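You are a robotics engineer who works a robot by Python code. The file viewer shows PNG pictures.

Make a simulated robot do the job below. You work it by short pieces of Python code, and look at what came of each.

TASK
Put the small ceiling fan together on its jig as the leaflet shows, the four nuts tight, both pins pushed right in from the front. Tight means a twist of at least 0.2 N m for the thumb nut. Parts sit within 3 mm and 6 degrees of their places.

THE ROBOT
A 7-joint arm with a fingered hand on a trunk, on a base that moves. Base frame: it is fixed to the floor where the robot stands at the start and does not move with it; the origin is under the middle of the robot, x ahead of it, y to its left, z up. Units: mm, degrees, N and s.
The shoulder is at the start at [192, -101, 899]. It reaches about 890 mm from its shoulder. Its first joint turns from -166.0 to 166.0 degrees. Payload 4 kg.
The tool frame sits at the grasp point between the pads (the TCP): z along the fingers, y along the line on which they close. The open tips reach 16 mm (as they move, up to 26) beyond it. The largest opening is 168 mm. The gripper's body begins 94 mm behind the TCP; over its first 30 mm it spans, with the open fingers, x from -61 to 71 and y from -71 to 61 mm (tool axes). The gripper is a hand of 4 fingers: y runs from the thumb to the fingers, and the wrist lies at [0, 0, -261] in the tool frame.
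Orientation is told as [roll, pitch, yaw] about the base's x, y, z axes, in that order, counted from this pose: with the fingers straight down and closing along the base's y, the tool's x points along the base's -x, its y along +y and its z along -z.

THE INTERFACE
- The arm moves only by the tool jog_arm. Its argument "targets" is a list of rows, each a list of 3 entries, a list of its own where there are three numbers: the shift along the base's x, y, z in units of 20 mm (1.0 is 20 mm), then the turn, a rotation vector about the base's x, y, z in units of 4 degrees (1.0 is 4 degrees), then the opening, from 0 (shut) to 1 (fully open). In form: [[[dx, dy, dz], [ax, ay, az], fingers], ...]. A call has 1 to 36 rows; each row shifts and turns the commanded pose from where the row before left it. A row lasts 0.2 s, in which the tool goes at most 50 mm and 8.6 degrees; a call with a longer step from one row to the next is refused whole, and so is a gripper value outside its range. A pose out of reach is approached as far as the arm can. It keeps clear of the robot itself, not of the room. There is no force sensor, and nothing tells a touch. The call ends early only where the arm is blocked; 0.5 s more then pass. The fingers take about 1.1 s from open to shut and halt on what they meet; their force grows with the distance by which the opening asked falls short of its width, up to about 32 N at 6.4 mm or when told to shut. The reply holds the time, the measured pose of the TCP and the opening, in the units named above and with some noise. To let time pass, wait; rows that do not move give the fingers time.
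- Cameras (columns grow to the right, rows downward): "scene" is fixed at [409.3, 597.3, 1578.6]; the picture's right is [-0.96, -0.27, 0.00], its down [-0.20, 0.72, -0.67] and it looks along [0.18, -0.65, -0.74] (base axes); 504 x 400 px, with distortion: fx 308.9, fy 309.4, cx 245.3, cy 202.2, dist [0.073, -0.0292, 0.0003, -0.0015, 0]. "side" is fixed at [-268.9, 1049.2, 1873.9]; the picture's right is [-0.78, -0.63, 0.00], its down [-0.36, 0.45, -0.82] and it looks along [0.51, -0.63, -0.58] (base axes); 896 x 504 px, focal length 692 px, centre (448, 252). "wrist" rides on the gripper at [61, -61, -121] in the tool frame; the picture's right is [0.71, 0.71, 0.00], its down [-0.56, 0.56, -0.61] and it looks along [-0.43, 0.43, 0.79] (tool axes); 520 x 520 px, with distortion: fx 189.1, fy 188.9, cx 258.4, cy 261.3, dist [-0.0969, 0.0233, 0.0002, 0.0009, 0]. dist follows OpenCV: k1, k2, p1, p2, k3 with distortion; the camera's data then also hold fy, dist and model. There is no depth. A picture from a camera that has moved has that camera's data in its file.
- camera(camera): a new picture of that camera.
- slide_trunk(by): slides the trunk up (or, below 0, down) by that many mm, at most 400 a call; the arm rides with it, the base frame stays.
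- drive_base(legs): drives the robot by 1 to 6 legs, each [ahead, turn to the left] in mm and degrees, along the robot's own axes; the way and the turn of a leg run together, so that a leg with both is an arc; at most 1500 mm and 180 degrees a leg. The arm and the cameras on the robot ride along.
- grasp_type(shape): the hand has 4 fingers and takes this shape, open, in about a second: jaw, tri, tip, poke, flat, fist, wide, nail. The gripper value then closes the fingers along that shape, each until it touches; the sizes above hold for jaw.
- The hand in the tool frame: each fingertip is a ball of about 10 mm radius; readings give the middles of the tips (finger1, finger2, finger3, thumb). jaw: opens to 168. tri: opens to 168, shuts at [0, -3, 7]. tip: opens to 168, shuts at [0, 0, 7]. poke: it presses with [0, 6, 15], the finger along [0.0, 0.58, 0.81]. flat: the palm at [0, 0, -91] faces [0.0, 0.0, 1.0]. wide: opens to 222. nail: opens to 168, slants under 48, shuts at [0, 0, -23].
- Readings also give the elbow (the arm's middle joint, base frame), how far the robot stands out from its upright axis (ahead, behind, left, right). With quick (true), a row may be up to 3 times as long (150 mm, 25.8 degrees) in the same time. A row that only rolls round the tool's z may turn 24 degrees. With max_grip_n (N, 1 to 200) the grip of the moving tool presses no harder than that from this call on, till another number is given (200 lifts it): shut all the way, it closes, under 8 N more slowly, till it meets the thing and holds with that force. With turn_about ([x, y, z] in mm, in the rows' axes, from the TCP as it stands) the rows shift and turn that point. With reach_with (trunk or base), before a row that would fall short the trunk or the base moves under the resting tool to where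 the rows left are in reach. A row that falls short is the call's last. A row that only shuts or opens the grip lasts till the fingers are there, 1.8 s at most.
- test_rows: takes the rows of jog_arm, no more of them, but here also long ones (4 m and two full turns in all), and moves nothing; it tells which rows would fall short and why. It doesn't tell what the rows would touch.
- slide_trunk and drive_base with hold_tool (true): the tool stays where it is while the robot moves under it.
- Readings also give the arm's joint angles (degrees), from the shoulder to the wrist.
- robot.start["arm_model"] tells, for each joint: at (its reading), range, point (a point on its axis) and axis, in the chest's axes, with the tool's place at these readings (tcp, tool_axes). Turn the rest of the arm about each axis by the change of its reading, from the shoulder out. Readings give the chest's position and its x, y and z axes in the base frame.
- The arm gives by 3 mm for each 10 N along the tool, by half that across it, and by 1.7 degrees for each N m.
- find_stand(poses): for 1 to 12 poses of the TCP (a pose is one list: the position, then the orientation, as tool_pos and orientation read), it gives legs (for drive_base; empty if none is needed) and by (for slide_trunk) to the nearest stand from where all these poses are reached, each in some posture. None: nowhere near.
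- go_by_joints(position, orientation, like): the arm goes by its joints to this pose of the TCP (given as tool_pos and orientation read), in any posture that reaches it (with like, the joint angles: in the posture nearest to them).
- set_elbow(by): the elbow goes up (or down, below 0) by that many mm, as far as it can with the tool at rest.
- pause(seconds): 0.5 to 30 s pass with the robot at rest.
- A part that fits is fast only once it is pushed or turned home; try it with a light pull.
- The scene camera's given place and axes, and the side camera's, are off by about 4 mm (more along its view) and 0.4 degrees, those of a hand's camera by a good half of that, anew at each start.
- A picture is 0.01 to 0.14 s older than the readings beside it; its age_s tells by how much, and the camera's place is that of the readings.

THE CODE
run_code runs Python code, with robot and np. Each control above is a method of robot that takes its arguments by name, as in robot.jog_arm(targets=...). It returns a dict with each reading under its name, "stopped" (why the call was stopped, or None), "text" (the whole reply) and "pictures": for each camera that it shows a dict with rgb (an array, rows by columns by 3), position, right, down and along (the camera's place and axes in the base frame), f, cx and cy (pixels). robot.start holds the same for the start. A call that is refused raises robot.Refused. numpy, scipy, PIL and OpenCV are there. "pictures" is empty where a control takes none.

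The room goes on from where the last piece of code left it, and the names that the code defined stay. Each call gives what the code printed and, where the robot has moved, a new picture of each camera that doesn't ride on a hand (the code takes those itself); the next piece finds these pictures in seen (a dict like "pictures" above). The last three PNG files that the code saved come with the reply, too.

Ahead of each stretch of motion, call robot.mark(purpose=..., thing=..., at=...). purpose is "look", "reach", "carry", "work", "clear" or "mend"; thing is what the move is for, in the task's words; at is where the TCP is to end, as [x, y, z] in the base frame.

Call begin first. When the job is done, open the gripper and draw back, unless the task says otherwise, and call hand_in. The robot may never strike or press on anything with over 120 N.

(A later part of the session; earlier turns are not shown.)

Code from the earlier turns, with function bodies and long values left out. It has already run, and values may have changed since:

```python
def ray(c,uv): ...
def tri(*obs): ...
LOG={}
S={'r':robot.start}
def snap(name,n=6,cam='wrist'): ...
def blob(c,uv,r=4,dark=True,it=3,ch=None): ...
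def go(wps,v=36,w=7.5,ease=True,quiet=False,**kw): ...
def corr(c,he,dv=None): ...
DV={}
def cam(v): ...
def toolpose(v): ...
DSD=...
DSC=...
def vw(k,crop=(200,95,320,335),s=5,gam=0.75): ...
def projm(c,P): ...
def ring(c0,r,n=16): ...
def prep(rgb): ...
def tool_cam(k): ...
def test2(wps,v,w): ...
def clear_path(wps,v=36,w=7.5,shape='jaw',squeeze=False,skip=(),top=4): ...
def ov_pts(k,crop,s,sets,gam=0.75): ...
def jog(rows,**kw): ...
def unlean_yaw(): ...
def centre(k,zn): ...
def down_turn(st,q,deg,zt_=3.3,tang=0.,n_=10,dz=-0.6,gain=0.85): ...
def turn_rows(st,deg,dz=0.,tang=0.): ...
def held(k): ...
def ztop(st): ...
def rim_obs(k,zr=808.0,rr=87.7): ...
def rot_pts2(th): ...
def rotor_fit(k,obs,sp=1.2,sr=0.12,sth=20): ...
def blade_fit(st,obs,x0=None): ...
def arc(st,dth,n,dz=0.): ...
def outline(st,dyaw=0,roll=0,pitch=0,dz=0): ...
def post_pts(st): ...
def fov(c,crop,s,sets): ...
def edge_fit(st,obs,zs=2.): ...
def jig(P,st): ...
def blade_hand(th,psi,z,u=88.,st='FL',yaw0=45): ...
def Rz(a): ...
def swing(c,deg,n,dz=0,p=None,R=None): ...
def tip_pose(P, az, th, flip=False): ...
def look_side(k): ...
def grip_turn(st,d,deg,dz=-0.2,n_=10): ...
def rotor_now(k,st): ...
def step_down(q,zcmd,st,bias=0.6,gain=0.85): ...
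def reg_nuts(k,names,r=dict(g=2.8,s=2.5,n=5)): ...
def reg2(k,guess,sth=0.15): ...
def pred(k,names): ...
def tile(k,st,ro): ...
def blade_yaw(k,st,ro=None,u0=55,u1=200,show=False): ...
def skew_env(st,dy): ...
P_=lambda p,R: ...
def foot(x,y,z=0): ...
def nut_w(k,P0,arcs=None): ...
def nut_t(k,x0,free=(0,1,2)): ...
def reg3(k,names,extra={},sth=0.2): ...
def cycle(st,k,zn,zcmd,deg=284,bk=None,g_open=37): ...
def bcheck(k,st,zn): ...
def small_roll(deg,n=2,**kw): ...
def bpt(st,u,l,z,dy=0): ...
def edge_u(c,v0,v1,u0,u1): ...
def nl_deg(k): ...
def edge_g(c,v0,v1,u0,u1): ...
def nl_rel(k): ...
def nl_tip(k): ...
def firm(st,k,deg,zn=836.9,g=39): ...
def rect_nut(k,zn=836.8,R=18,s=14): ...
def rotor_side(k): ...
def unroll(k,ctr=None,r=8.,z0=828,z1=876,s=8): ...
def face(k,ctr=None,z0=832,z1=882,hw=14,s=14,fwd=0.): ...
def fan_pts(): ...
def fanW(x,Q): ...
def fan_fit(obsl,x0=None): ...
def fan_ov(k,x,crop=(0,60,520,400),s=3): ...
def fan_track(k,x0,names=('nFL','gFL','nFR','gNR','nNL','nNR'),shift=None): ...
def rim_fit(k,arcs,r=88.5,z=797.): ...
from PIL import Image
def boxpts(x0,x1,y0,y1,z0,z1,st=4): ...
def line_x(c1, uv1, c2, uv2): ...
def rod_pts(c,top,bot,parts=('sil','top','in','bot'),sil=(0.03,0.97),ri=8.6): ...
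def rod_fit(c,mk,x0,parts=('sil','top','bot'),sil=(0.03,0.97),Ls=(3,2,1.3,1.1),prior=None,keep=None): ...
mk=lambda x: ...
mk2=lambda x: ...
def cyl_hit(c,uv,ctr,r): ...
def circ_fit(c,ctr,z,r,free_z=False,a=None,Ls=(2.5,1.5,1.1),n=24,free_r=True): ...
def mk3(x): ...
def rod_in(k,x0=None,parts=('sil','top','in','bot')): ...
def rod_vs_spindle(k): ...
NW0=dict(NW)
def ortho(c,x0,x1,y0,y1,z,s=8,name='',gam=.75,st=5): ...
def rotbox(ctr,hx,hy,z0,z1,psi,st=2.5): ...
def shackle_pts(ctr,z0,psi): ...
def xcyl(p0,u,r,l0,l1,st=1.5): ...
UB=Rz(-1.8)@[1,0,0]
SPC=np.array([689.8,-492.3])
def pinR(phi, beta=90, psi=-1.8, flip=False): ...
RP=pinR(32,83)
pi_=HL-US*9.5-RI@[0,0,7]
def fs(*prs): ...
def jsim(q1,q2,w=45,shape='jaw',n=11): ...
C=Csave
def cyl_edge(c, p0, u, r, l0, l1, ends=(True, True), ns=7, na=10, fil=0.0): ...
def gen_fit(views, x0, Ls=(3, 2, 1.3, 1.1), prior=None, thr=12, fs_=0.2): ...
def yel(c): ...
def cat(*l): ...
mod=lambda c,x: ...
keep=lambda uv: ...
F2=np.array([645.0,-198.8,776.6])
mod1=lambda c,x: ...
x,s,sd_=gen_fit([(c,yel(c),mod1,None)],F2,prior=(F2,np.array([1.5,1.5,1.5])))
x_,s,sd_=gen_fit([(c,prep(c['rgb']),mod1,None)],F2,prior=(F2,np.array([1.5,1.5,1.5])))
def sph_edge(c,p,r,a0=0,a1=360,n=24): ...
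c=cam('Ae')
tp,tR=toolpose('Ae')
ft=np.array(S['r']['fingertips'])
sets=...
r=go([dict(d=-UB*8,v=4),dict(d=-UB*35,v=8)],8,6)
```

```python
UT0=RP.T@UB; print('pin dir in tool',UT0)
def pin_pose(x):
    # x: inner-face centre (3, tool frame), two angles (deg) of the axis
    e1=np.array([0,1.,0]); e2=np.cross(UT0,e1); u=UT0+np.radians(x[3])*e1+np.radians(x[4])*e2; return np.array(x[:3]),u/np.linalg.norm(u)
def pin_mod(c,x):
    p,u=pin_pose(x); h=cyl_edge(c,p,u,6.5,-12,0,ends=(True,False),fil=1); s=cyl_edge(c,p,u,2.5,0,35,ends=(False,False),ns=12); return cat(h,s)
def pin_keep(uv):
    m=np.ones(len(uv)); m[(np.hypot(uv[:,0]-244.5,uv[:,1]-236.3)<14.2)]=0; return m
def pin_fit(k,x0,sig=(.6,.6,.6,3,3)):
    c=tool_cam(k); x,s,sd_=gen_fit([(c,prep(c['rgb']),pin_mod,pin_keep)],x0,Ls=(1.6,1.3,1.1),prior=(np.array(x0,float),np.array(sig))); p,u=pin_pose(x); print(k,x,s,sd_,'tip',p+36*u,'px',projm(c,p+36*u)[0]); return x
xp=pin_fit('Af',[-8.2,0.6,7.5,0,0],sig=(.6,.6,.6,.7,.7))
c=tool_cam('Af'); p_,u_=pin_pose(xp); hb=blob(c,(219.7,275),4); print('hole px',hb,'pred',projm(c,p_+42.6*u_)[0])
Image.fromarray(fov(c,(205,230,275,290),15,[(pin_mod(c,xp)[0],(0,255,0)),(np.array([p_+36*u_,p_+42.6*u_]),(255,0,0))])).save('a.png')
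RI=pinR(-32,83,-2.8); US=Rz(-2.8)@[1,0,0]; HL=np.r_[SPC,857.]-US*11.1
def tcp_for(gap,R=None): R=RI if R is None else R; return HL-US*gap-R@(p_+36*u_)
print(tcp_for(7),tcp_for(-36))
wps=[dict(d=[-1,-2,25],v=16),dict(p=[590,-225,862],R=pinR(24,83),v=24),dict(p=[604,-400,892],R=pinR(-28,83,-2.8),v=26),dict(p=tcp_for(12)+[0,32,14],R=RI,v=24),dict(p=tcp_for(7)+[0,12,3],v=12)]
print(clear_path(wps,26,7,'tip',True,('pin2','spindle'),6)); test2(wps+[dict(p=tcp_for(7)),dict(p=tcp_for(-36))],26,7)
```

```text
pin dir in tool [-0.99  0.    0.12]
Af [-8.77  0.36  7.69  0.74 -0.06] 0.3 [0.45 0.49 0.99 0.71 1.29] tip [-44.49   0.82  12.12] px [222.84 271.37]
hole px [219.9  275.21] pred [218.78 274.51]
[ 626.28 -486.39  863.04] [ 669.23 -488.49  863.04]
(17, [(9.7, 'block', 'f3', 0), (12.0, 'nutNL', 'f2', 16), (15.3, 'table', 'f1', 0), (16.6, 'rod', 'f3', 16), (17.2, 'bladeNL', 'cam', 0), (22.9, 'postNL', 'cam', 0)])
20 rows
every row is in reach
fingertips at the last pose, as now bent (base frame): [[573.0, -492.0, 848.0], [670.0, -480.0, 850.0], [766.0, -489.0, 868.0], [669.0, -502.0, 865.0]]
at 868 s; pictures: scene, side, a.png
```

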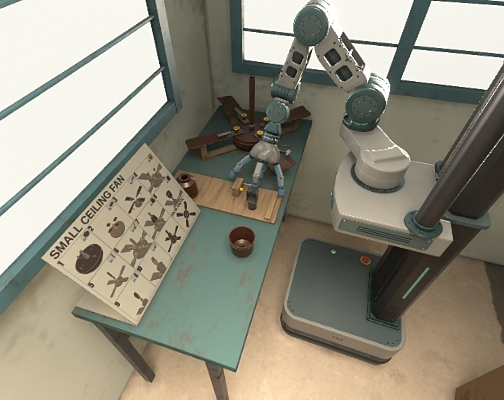

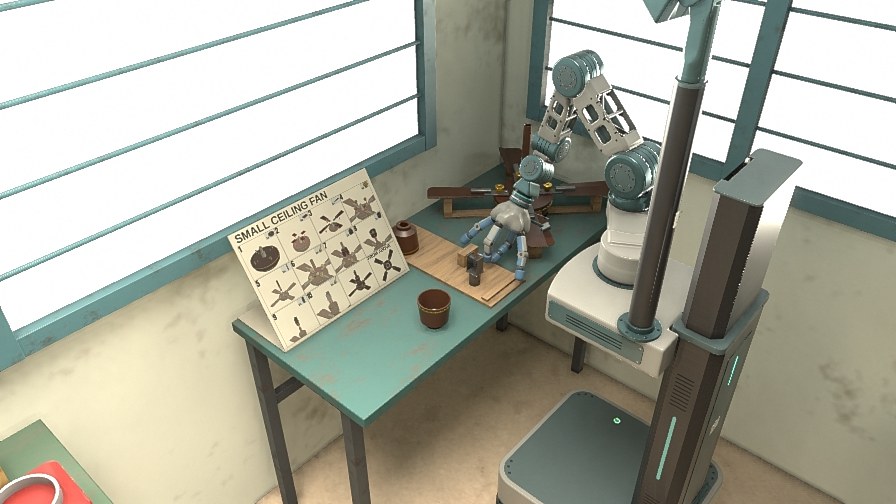

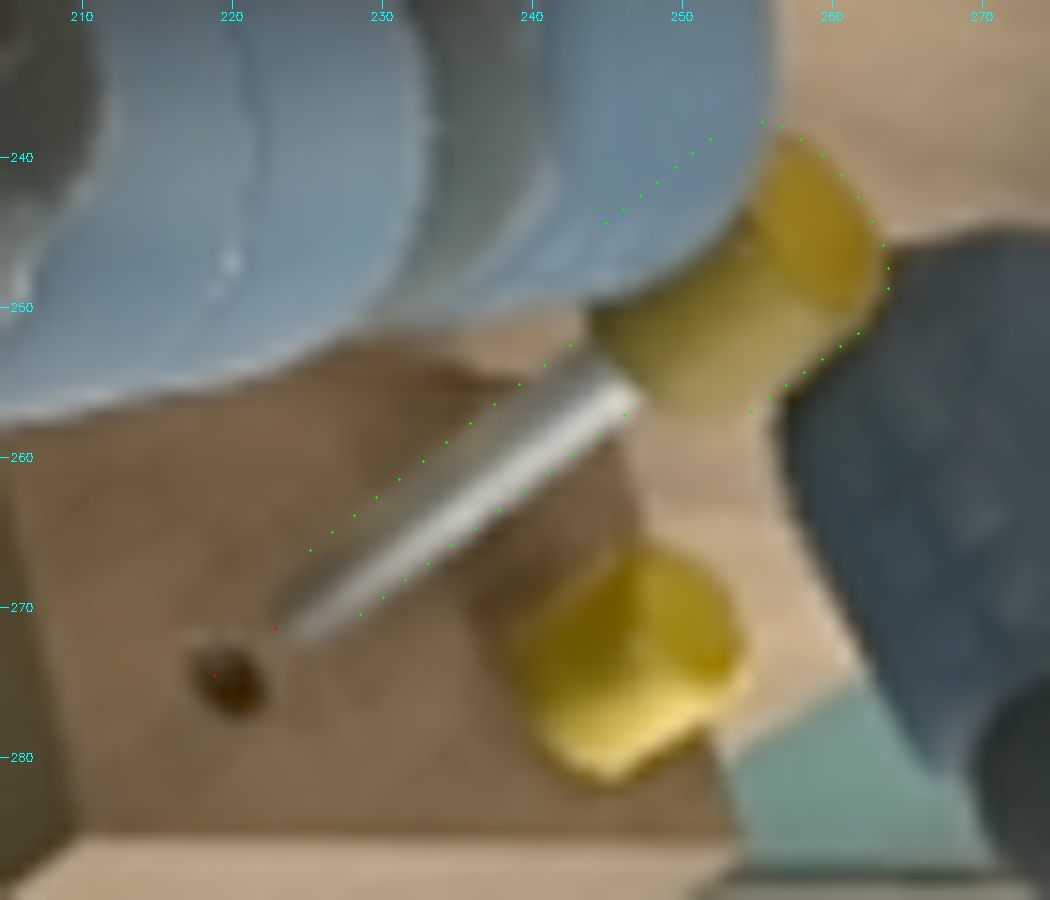

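```python
r=go(wps,26,7); print(r['fingertips'])
snap('Ag',8); DV['Ag']=np.zeros(6)
c=cam('Ag'); tp,tR=toolpose('Ag'); xp2=pin_fit('Ag',xp)
Image.fromarray(np.hstack([vw('Ag',(180,215,290,325),8),ov_pts('Ag',(150,150,370,370),4,[(np.array([HL]),(255,0,0)),(ring((*SPC,834),13,30)[0],(0,255,0))]+[(ring((*NW0[n],836.8),13,30)[0],(0,255,0)) for n in NW0])])).save('a.png')
Image.fromarray(vw('Ag',(0,0,520,400),2)).save('b.png')
```

```text
t 871.8 pos [627.3, -475.7, 864.2] ori [-32.3, -6.0, 0.7] err [ 1.02 -1.31 -1.84] [-0.11 -0.07 -0.23] w 10.9 q [52.8, -62.8, 24.2, 130.1, 35.1, 19.9, -95.6] cz 1089.6
[[97.8, -0.4, 5.0], [0.1, 13.4, 6.1], [-96.3, -0.3, 4.5], [0.7, -13.2, 5.5]]
Ag [-8.44 -0.57  7.44  2.02  1.52] 0.38 [0.63 0.66 1.37 2.98 6.34] tip [-44.25   0.7   10.88] px [222.71 272.04]
at 872 s; pictures: scene, side, a.png, b.png
```

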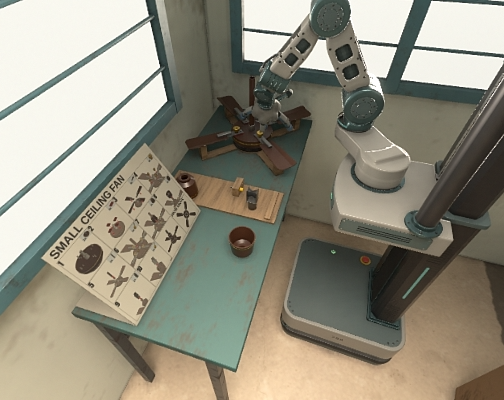

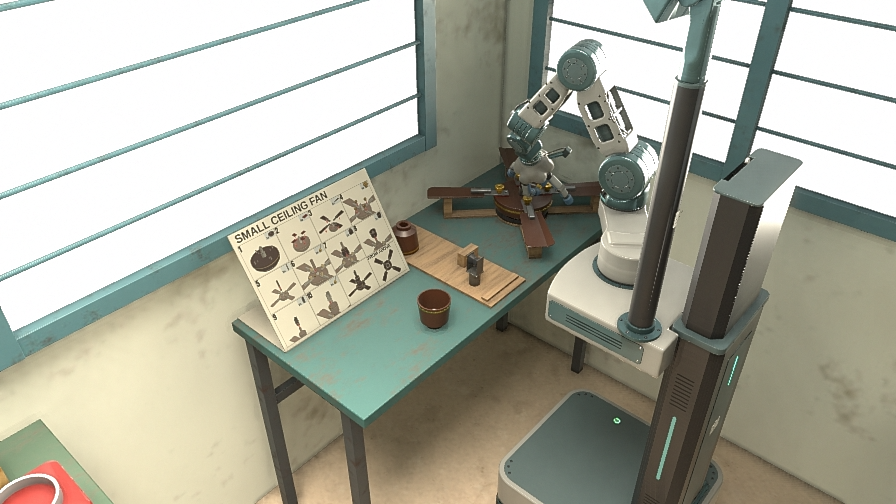

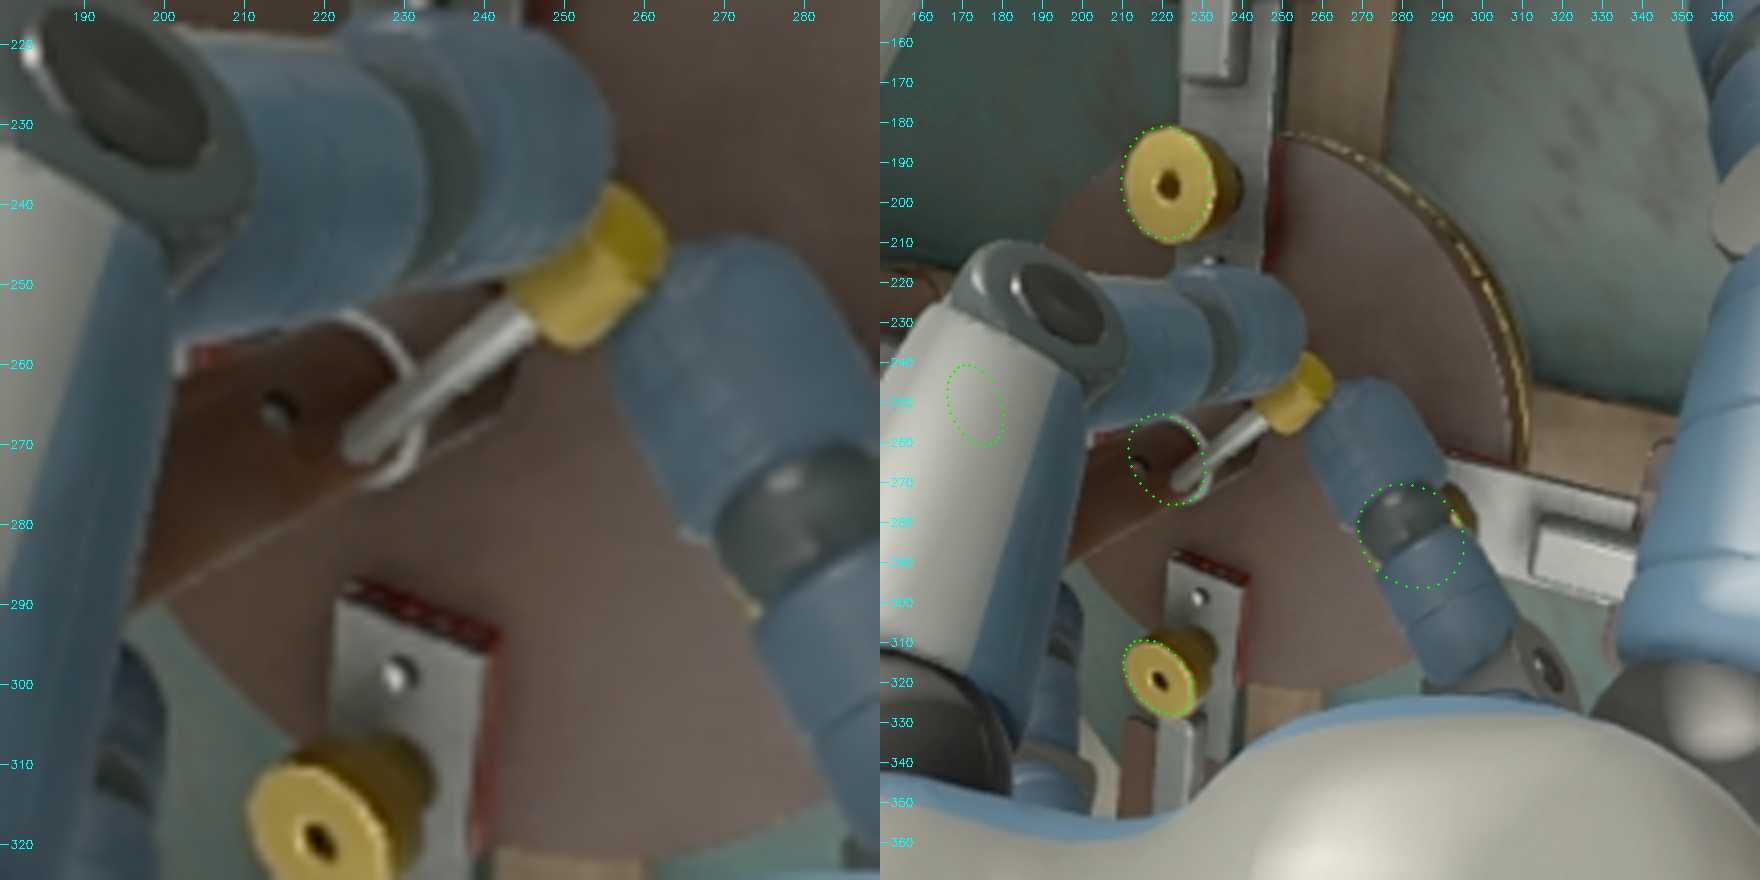

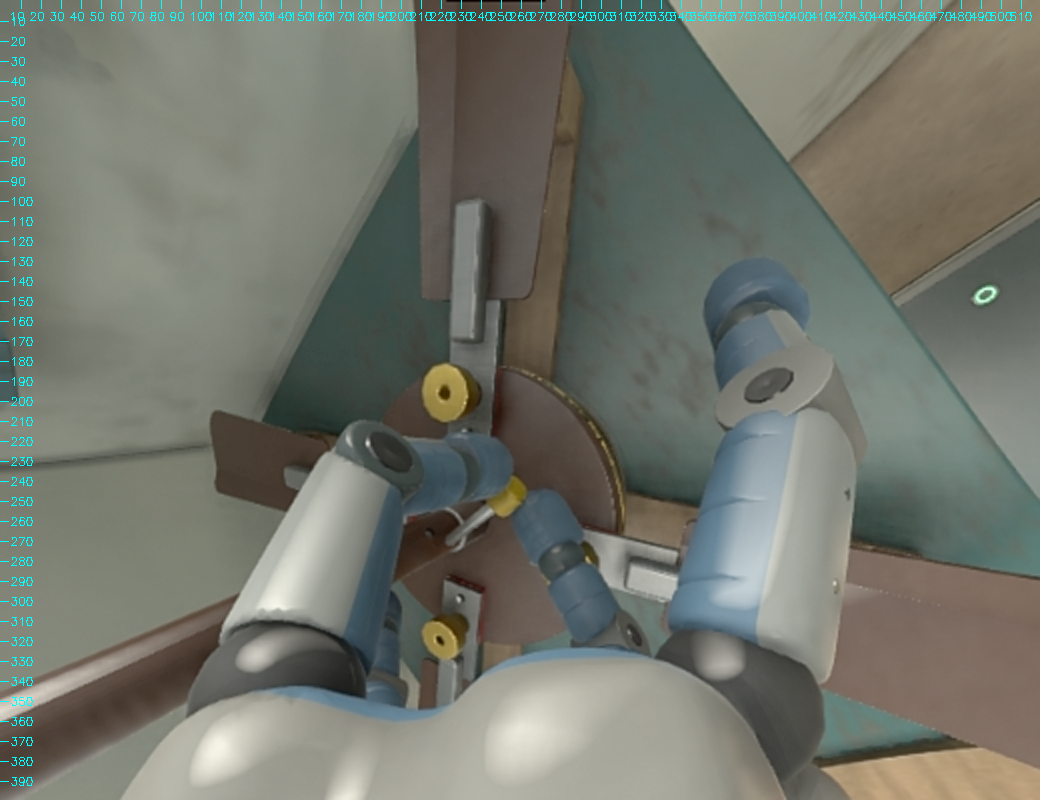

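```python
NOFF={n:NW0[n]-np.mean(list(NW0.values()),0) for n in NW0}
def circ(ctr,r,a0=0,a1=360,n=24):
    t=np.radians(np.linspace(a0,a1,n,endpoint=(a1-a0)<360)); return np.c_[ctr[0]+r*np.cos(t),ctr[1]+r*np.sin(t),np.full(n,ctr[2])],np.c_[-np.sin(t),np.cos(t),0*t]
def reg_low(k,names=('NR','FL'),x0=(0,0,0),collar=(95,150)):
    c=cam(k)
    def mod(c,x):
        o=np.array([SPC[0]+x[0],SPC[1]+x[1],x[2]]); l=[]
        for n in names:
            q=o+np.r_[NOFF[n],836.8]; d=c['position']-q; a=np.degrees(np.arctan2(d[1],d[0])); l.append(circ(q,12.95,a+80,a+280,16)); l.append(circ(q,3.3,0,360,10))
        return cat(*l)
    x,s,sd_=gen_fit([(c,prep(c['rgb']),mod,None)],x0,Ls=(2,1.4,1.1)); print('reg',x,s,sd_)
    return x,mod(c,x)[0]
xr,Pm=reg_low('Ag'); c=cam('Ag'); tp,tR=toolpose('Ag')
ct=SPC+xr[:2]; hb=blob(c,(214.3,265.9),3.6); print(hb,'hole az,z',cyl_hit(c,hb,ct,11.1),'z in motor frame',cyl_hit(c,hb,ct,11.1)[1]-xr[2],'cam',c['position'])
def rodmod(c,ct,z0,z1): return cyl_edge(c,np.r_[ct,0],np.array([0,0,1.]),11.1,z0,z1,ends=(False,False),ns=14)
def hole_ring(ct,z,az,r=3.1,R=11.1,n=20):
    u=Rz(az)@[1,0,0]; e=Rz(az)@[0,1,0]; t=np.linspace(0,2*np.pi,n,endpoint=False); y=r*np.cos(t)
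    P=np.r_[ct,z]+np.sqrt(R*R-y*y)[:,None]*u+y[:,None]*e+(r*np.sin(t))[:,None]*np.array([0,0,1.]); T=np.roll(P,-1,0)-np.roll(P,1,0); return P,T/np.linalg.norm(T,axis=1)[:,None]
p2,u2=pin_pose(xp2); print('tip world',tp+tR@(p2+36*u2),tp+tR@(p_+36*u_),'dir',tR@u2,tR@u_)
Image.fromarray(np.hstack([ov_pts('Ag',(200,245,260,290),18,[(hole_ring(ct,857+xr[2],177)[0],(255,0,0)),(rodmod(c,ct,834,900)[0],(0,255,0)),(circ((*ct,834+xr[2]),13)[0],(0,255,0)),(tp+pin_mod(tool_cam('Ag'),xp2)[0]@tR.T,(0,255,255))],0.6),ov_pts('Ag',(190,170,270,332),5,[(Pm,(0,255,0))])])).save('a.png')
```

```text
reg [-0.77  1.32  0.71] 0.29 [0.21 0.14 0.25]
[215.89 265.29] hole az,z (np.float64(-179.1311245410959), np.float64(853.9571993670304)) z in motor frame 853.2423259454197 cam [ 551.58 -462.31  989.55]
tip world [ 671.2  -481.04  859.02] [ 671.56 -481.58  857.94] dir [ 1.   -0.01  0.01] [ 1.   -0.04 -0.01]
at 872 s; pictures: a.png
```

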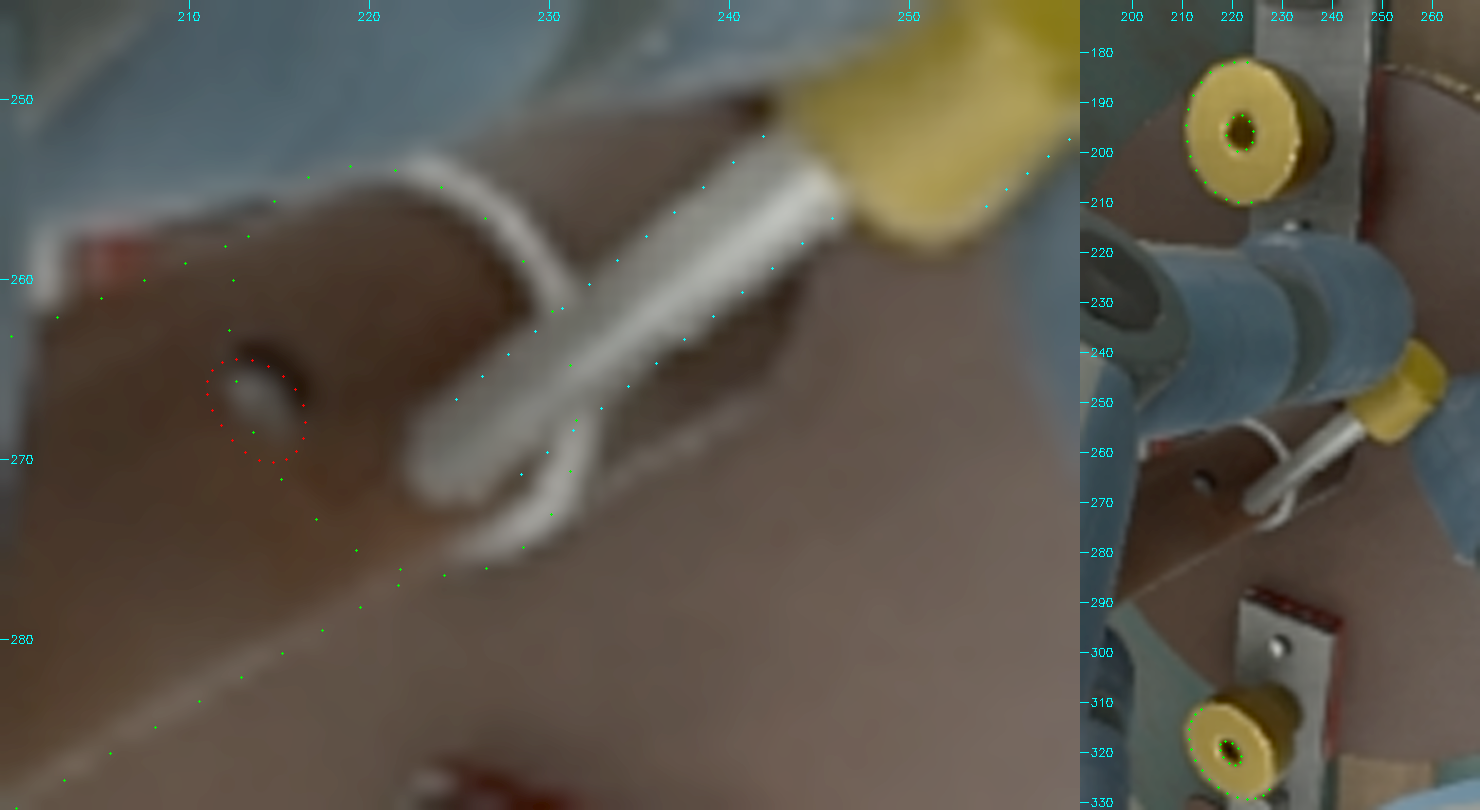

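```python
def on_ray(c,uv,P): v=ray(c,uv)[0]; return c['position']+v*((P-c['position'])@v)
Hm=np.r_[ct,857+xr[2]]-US*11.1; Hw=on_ray(c,(214.3,266.2),Hm); Tw=on_ray(c,(223.0,271.2),tp+tR@(p_+36*u_)); print(Hm,Hw,Tw,Hw-Tw)
d=Hw-US*3-Tw; print(d)
r=go([dict(d=d)],5,6)
snap('Ah',8); DV['Ah']=np.zeros(6)
xr,Pm=reg_low('Ah',x0=xr); c=cam('Ah'); tp,tR=toolpose('Ah'); ct=SPC+xr[:2]
Hm=np.r_[ct,857+xr[2]]-US*11.1; print(Hm,tp+tR@(p_+36*u_))
Image.fromarray(np.hstack([vw('Ah',(200,245,260,290),15,.6),ov_pts('Ah',(200,245,260,290),15,[(hole_ring(ct,857+xr[2],177)[0],(255,0,0)),(rodmod(c,ct,834,900)[0],(0,255,0)),(circ((*ct,834+xr[2]),13)[0],(0,255,0)),(tp+np.array([p_+l*u_ for l in range(0,44,3)])@tR.T,(0,255,255))],0.6)])).save('a.png')
```

```text
[ 677.94 -490.44  857.71] [ 677.29 -490.87  857.18] [ 671.4  -481.63  857.81] [ 5.88 -9.24 -0.62]
[ 2.89 -9.09 -0.62]
t 872.8 pos [629.9, -483.8, 864.4] ori [-32.2, -6.0, 0.7] err [ 0.74 -0.32 -1.02] [-0.01 -0.07 -0.22] w 11.4 q [53.3, -61.8, 24.6, 129.1, 34.9, 19.7, -97.1] cz 1089.6
reg [-1.98  0.29  1.69] 0.3 [0.19 0.11 0.23]
[ 676.73 -491.46  858.69] [ 672.66 -490.61  859.55]
at 873 s; pictures: scene, side, a.png
```

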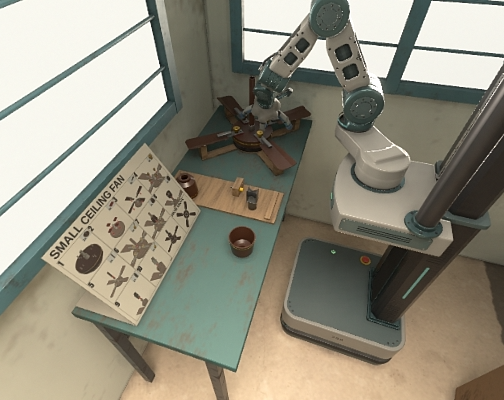

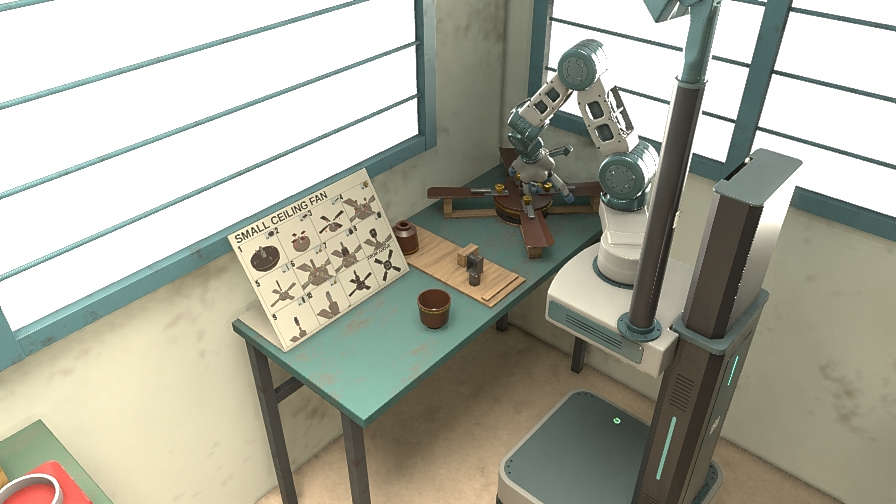

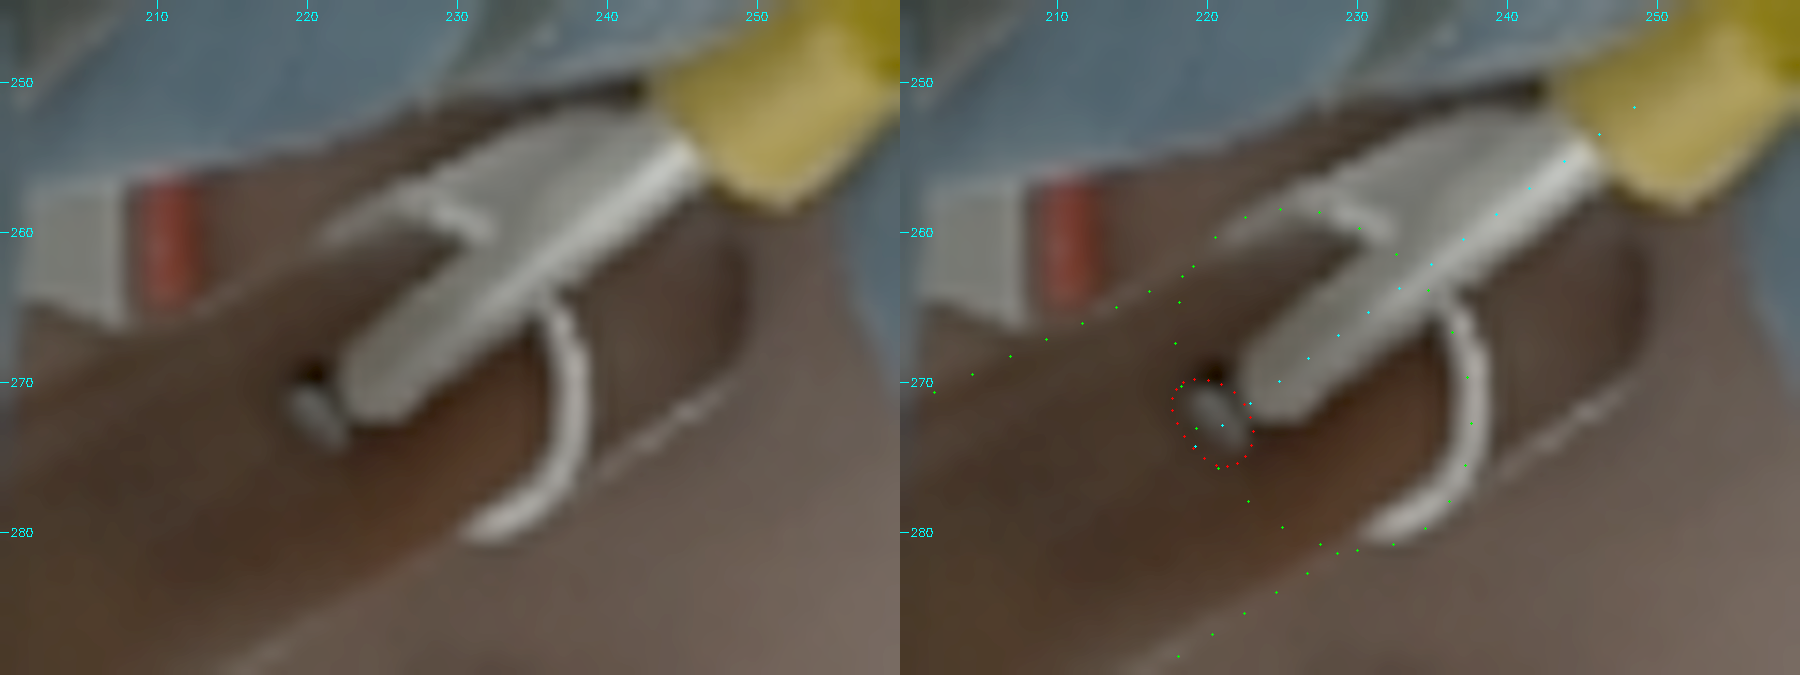

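```python
robot.mark(purpose='work',thing='pin',at=[669,-488,862])
r=go([dict(d=[1.2,-1.2,-1.4],n=1),dict(d=US*10.5,v=3.5)],3.5,6,ease=False); print(r['fingertips'])
def low_view(k):
    global xr
    snap(k,8); DV[k]=np.zeros(6)
    xr,Pm=reg_low(k,x0=xr); c=cam(k); tp,tR=toolpose(k); ct=SPC+xr[:2]
    Hm=np.r_[ct,857+xr[2]]-US*11.1+[-.65,-.43,-.53]; print('hole',Hm,'hole-tip',Hm-(tp+tR@(p_+36*u_)))
    return np.hstack([vw(k,(205,232,275,290),13,.6),ov_pts(k,(205,232,275,290),13,[(hole_ring(ct+[-.65,-.43],856.5+xr[2],177)[0],(255,0,0)),(tp+pin_mod(tool_cam(k),xp)[0]@tR.T,(0,255,255))],0.6)])
Image.fromarray(low_view('Ai')).save('a.png')
```

```text
t 873.9 pos [640.2, -485.5, 864.0] ori [-32.2, -6.0, 0.7] err [-0.65 -0.3  -0.02] [-0.01 -0.07 -0.22] w 11.4 q [52.5, -60.4, 26.2, 126.6, 35.0, 20.2, -98.1] cz 1089.6
[[97.8, -0.4, 5.0], [-0.4, 12.6, 5.4], [-96.3, -0.3, 4.5], [0.7, -13.2, 5.5]]
reg [-1.2   1.42  1.4 ] 0.28 [0.16 0.11 0.2 ]
hole [ 676.86 -490.76  857.87] hole-tip [-8.07 -0.43  0.04]
at 874 s; pictures: scene, side, a.png
```

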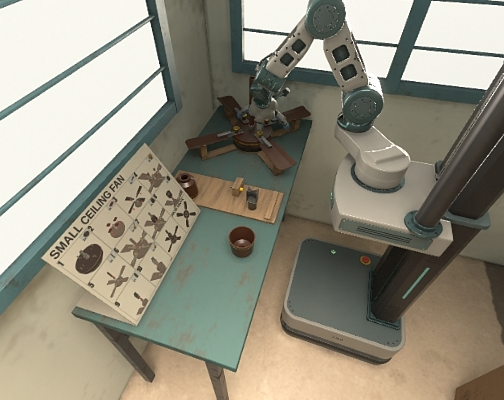

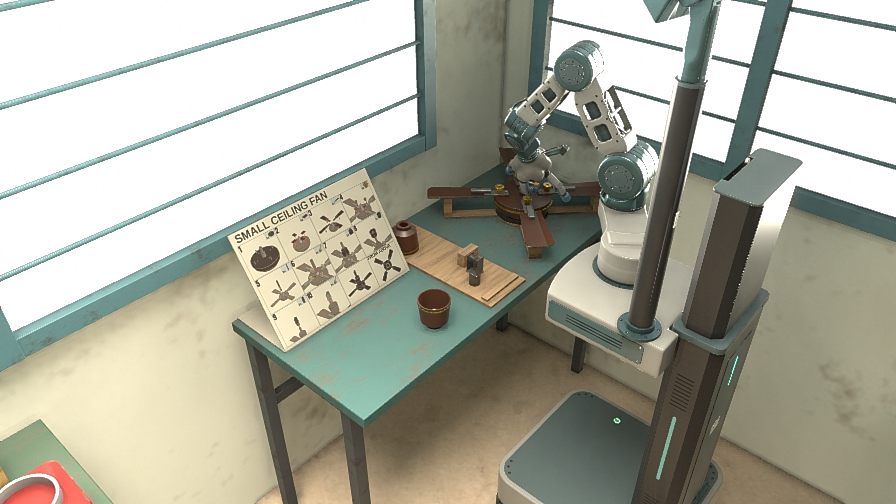

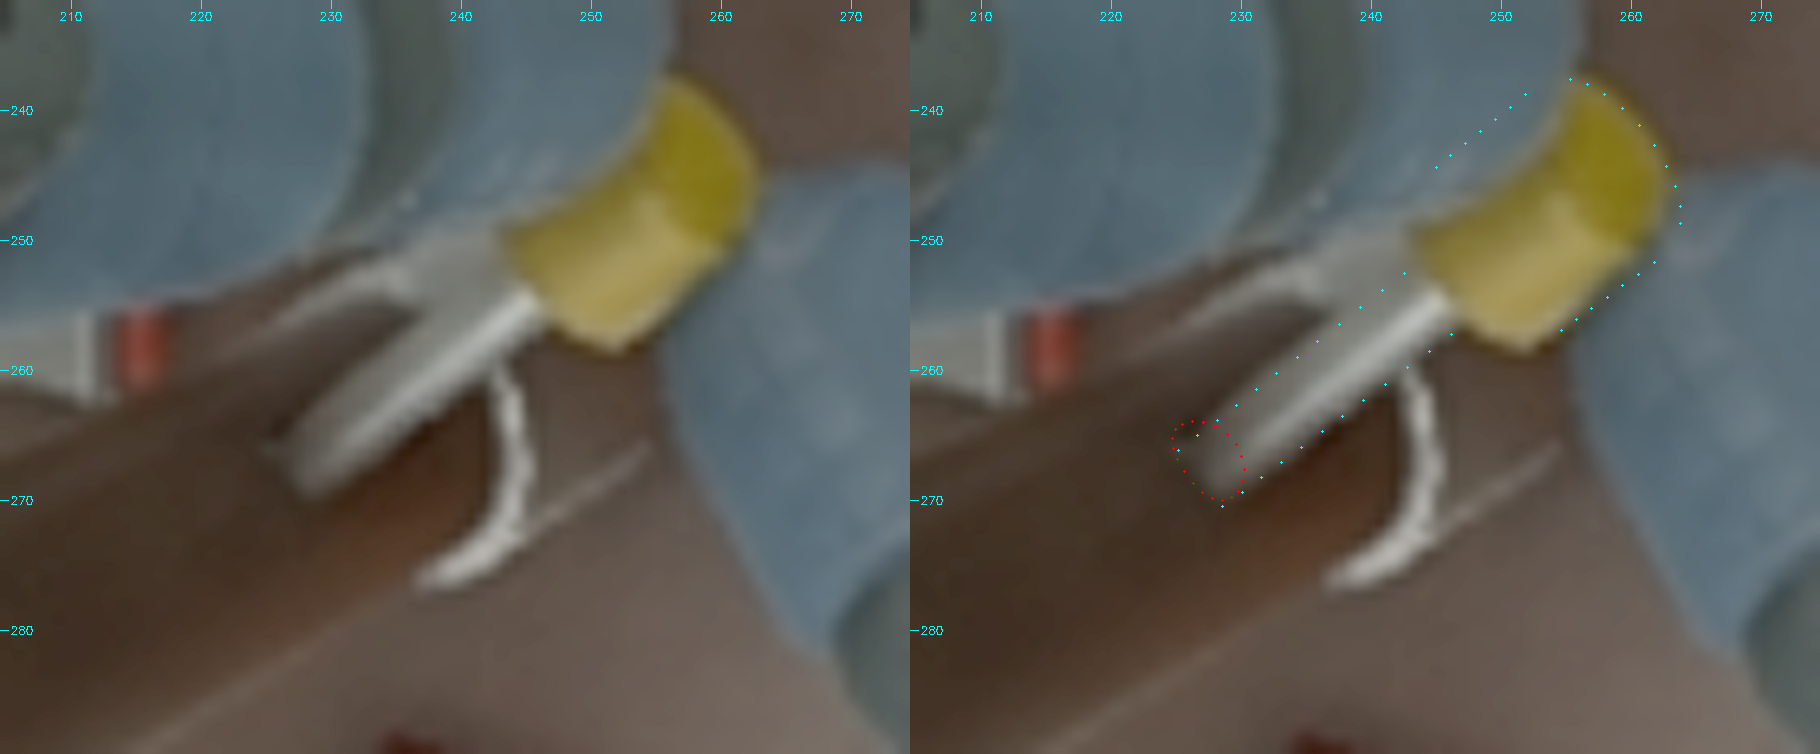

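```python
r=go([dict(d=US*23+[0,-.6,0],v=4.5)],4.5,6); print(r['fingertips'])
Image.fromarray(low_view('Aj')).save('a.png')
```

```text
t 875.8 pos [664.3, -488.4, 864.8] ori [-32.3, -6.0, 0.7] err [ 0.48 -1.48  0.78] [-0.11 -0.07 -0.23] w 7.7 q [50.9, -57.6, 28.9, 121.3, 35.4, 21.6, -100.7] cz 1089.6
[[117.8, -0.1, -7.5], [0.1, 7.9, 3.6], [-117.1, 0.4, -6.6], [0.2, -9.0, 4.8]]
reg [-0.13  1.45  2.55] 0.26 [0.1  0.08 0.15]
hole [ 677.93 -490.74  859.02] hole-tip [-31.51   2.43  -0.45]
at 876 s; pictures: scene, side, a.png
```

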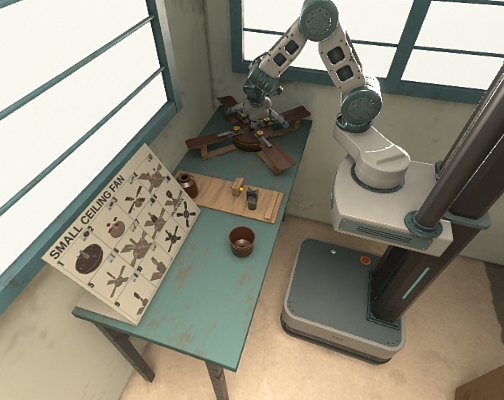

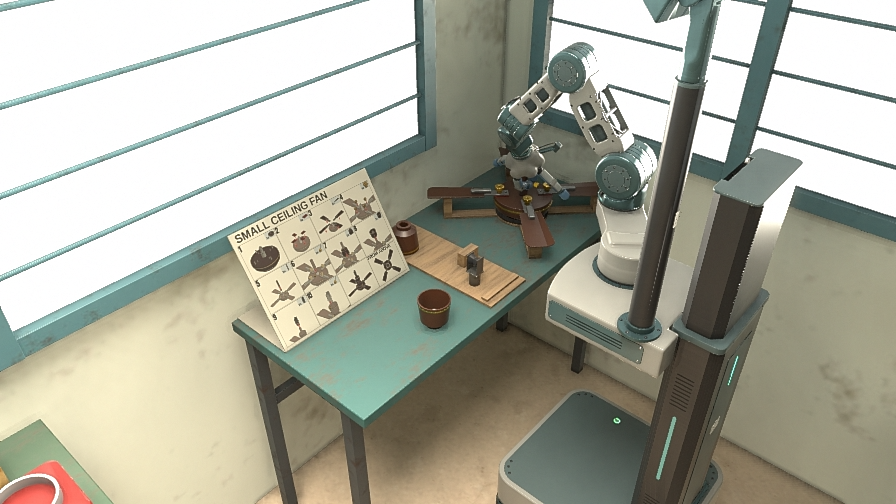

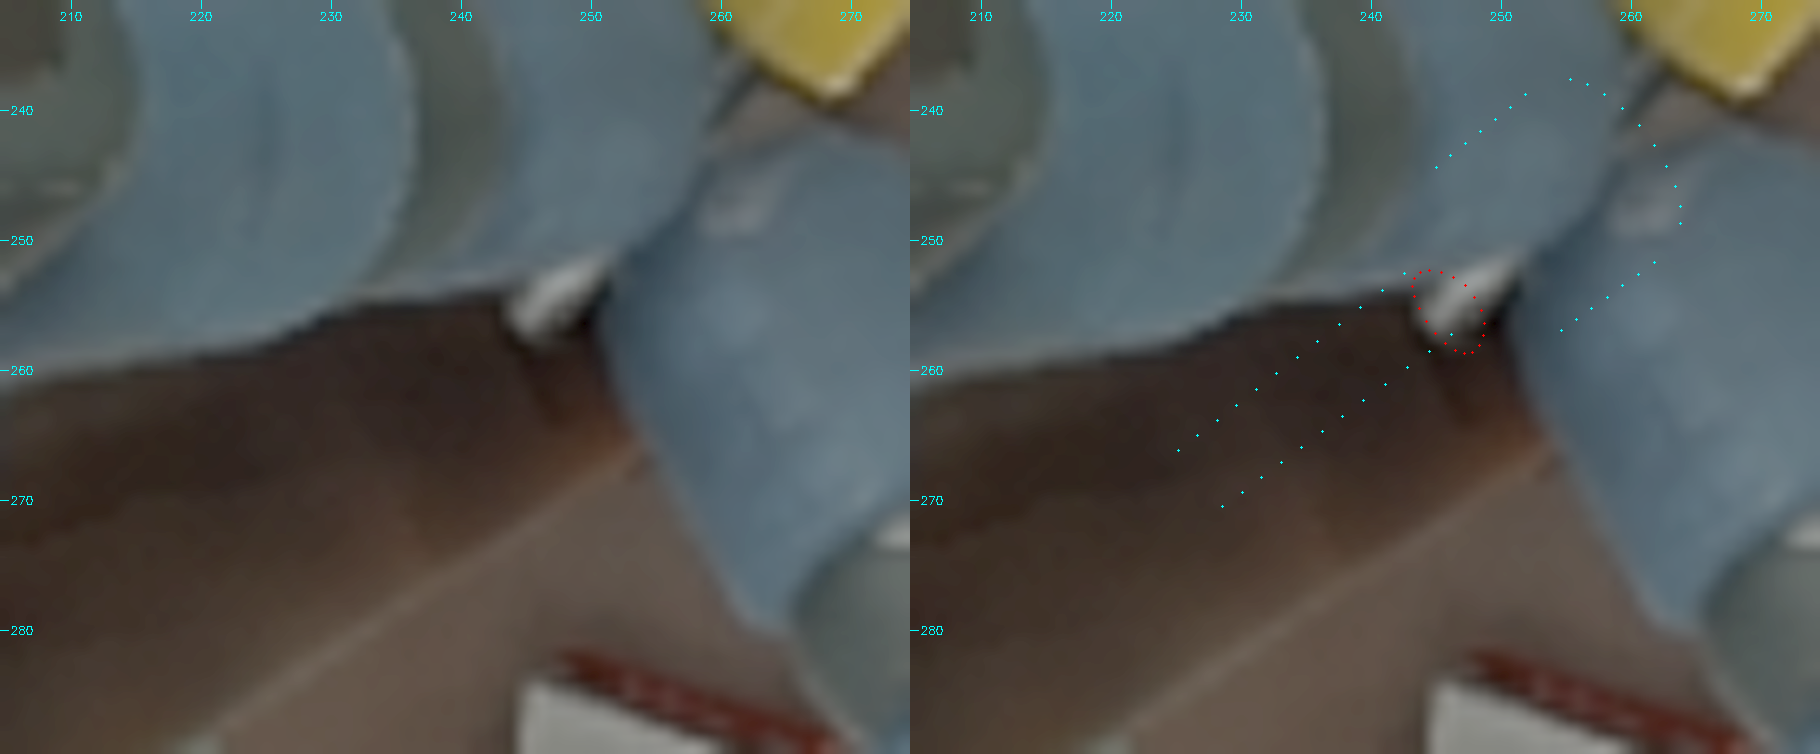

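```python
c=cam('Aj'); tp,tR=toolpose('Aj'); ct=SPC+xr[:2]; Hm=np.r_[ct,857+xr[2]]-US*11.1+[-.65,-.43,-.53]
def wp_mod(c,x):
    u=Rz(x[1])@np.array([np.cos(np.radians(x[2])),0,np.sin(np.radians(x[2]))]); return cyl_edge(c,Hm,u,6.5,-x[0]-12,-x[0],fil=1)
sets=[(np.array([Hm-US*l for l in range(0,50,5)]),(0,255,255))]
Image.fromarray(np.hstack([vw('Aj',(225,200,305,280),11,.6),ov_pts('Aj',(225,200,305,280),11,sets,0.6)])).save('a.png')
snap('sd36',8,'side'); snap('sc36',8,'scene')
cs=corr(LOG['sd36'],np.zeros(6),DSD); cc=corr(LOG['sc36'],np.zeros(6),DSC)
Image.fromarray(np.hstack([fov(cs,(490,150,570,225),10,[]),fov(cc,(220,80,295,155),10,[])])).save('b.png')
```

```text
at 876 s; pictures: a.png, b.png
```

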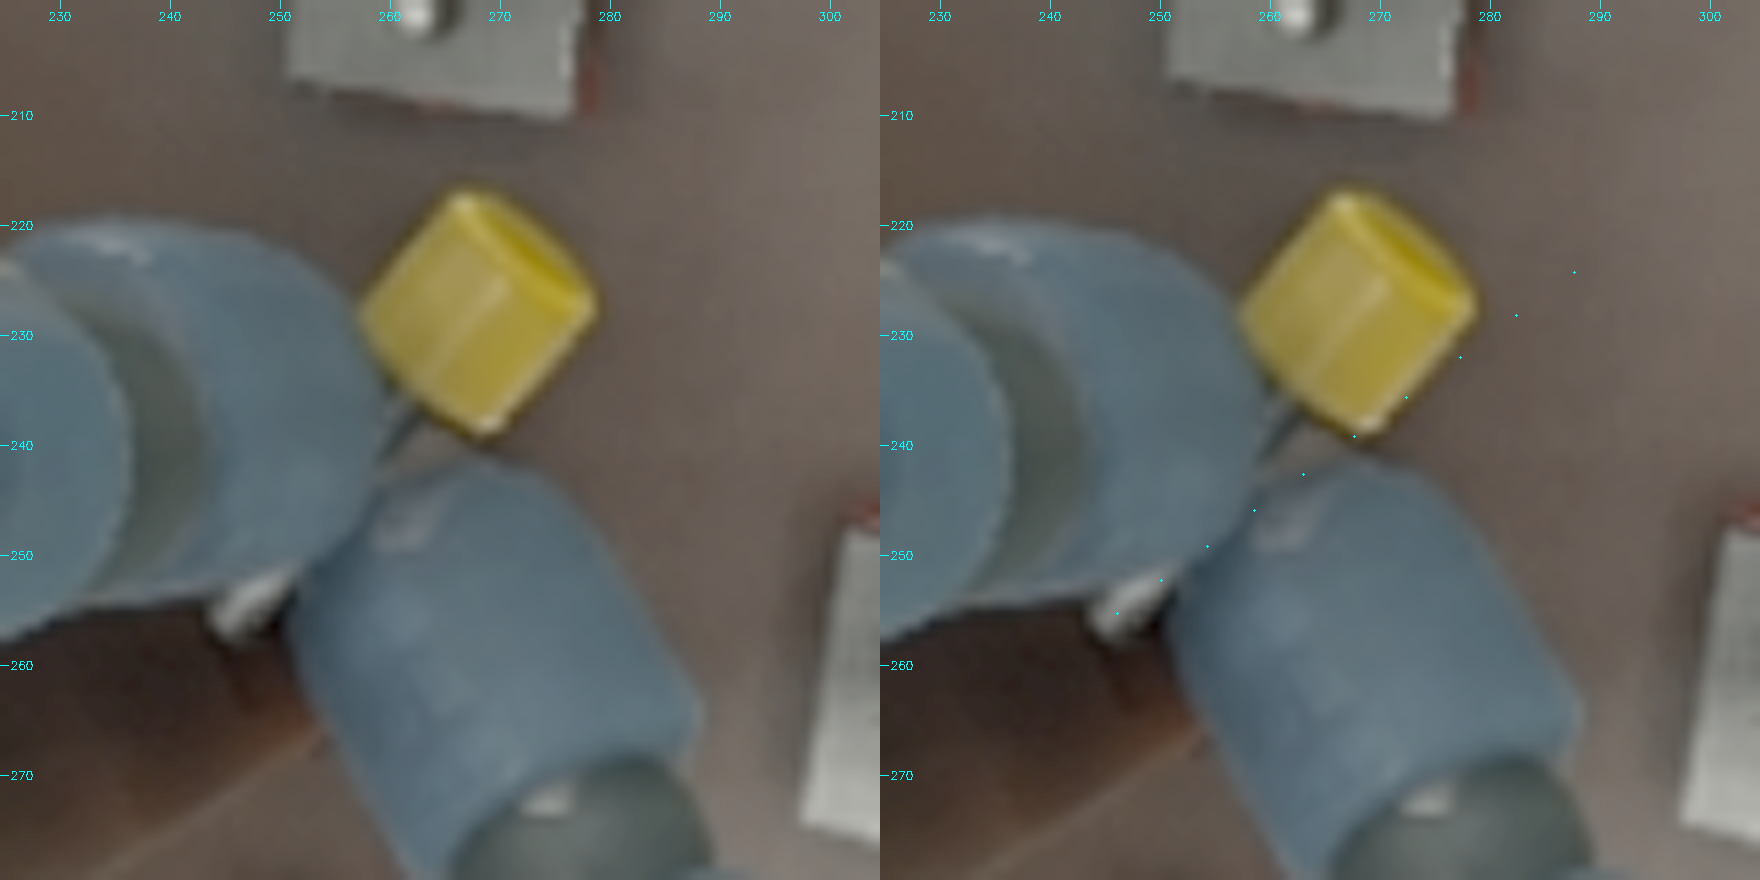

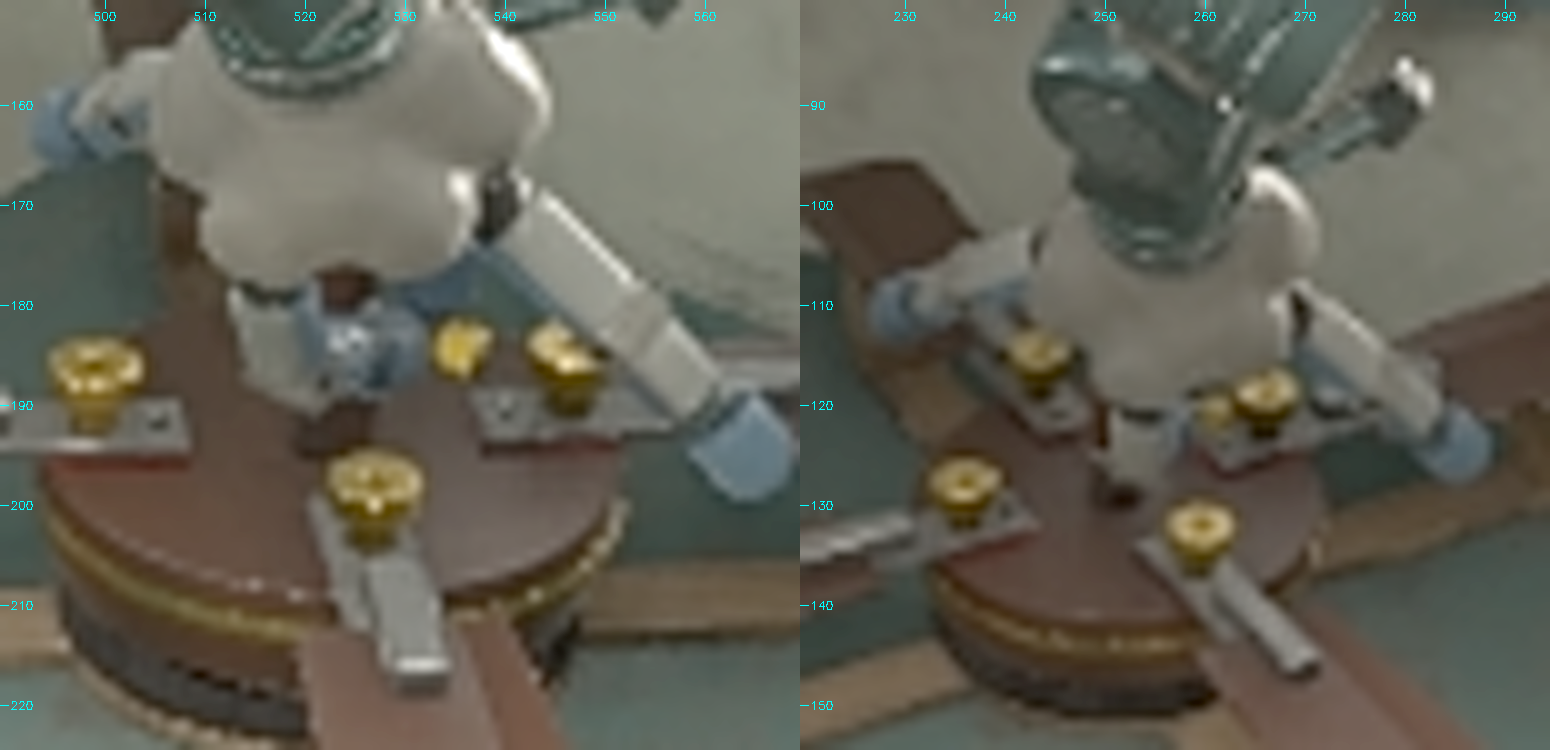

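```python
def wp_u(x): return Rz(x[3])@np.array([np.cos(np.radians(x[4])),0,np.sin(np.radians(x[4]))])
def wp_mod(c,x): return cyl_edge(c,x[:3],wp_u(x),6.5,-12,0,fil=1)
keep=lambda uv:((uv[:,0]>258.5)&(uv[:,1]<239.5)|(uv[:,1]<228)).astype(float)
for a0,e0 in ((12,8),(15,0),(10,15)):
    u0=wp_u([0,0,0,a0,e0]); x0=np.r_[Hm-u0*26,a0,e0]; x0[:3]=on_ray(c,(263.3,233.3),x0[:3])
    x,s,sd_=gen_fit([(c,prep(c['rgb']),wp_mod,keep)],x0,Ls=(2,1.5,1.1)); u=wp_u(x); l=(Hm-x[:3])@u
    print(x,s,sd_,'free len',l,'miss',Hm-(x[:3]+l*u),'tool',tR.T@(x[:3]-tp),tR.T@u)
print('head by fixed cams',tri((cs,(535.8,184.4)),(c,(267.5,228))),tri((cc,(261,120.7)),(c,(267.5,228))),'nutNR by same',tri((cs,(546,184.2)),(c,projm(c,np.r_[ct+NOFF['NR'],836.8+xr[2]])[0])),np.r_[ct+NOFF['NR'],836.8+xr[2]])
ft=np.array(r['fingertips']); print(tp+ft@tR.T)
Image.fromarray(ov_pts('Aj',(225,200,305,280),11,[(wp_mod(c,x)[0],(0,255,0)),(np.array([x[:3]+u*l for l in range(0,37,3)]),(0,255,255))]+[(sph_edge(c,tp+tR@ft[i],9.5)[0],(255,0,0)) for i in (1,3)],0.6)).save('a.png')
```

```text
[ 654.45 -495.83  855.89    8.85    6.79] 0.15 [0.32 0.15 0.76 0.62 0.77] free len 24.186390822560735 miss [-0.25  1.4   0.27] tool [10.6  -2.05 11.27] [-0.99  0.11 -0.09]
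[ 654.62 -495.86  855.51    9.07    6.16] 0.14 [0.32 0.15 0.75 0.62 0.78] free len 24.064618792879504 miss [-0.32  1.35  0.94] tool [10.47 -1.86 11.62] [-0.99  0.12 -0.08]
[ 654.5  -495.86  855.81    8.62    6.72] 0.14 [0.31 0.15 0.74 0.6  0.77] free len 24.144297047720972 miss [-0.28  1.53  0.39] tool [10.56 -2.03 11.36] [-0.99  0.11 -0.08]
head by fixed cams (array([ 650.13, -497.39,  852.08]), [0.3, 0.3]) (array([ 650.28, -497.34,  851.65]), [0.3, 0.3]) nutNR by same (array([ 639.  , -540.76,  836.95]), [1.3, 1.3]) [ 637.05 -540.26  839.35]
[[ 546.15 -485.51  859.32]
 [ 664.61 -483.19  858.18]
 [ 779.82 -482.68  883.12]
 [ 663.85 -498.14  866.12]]
at 876 s; pictures: a.png
```

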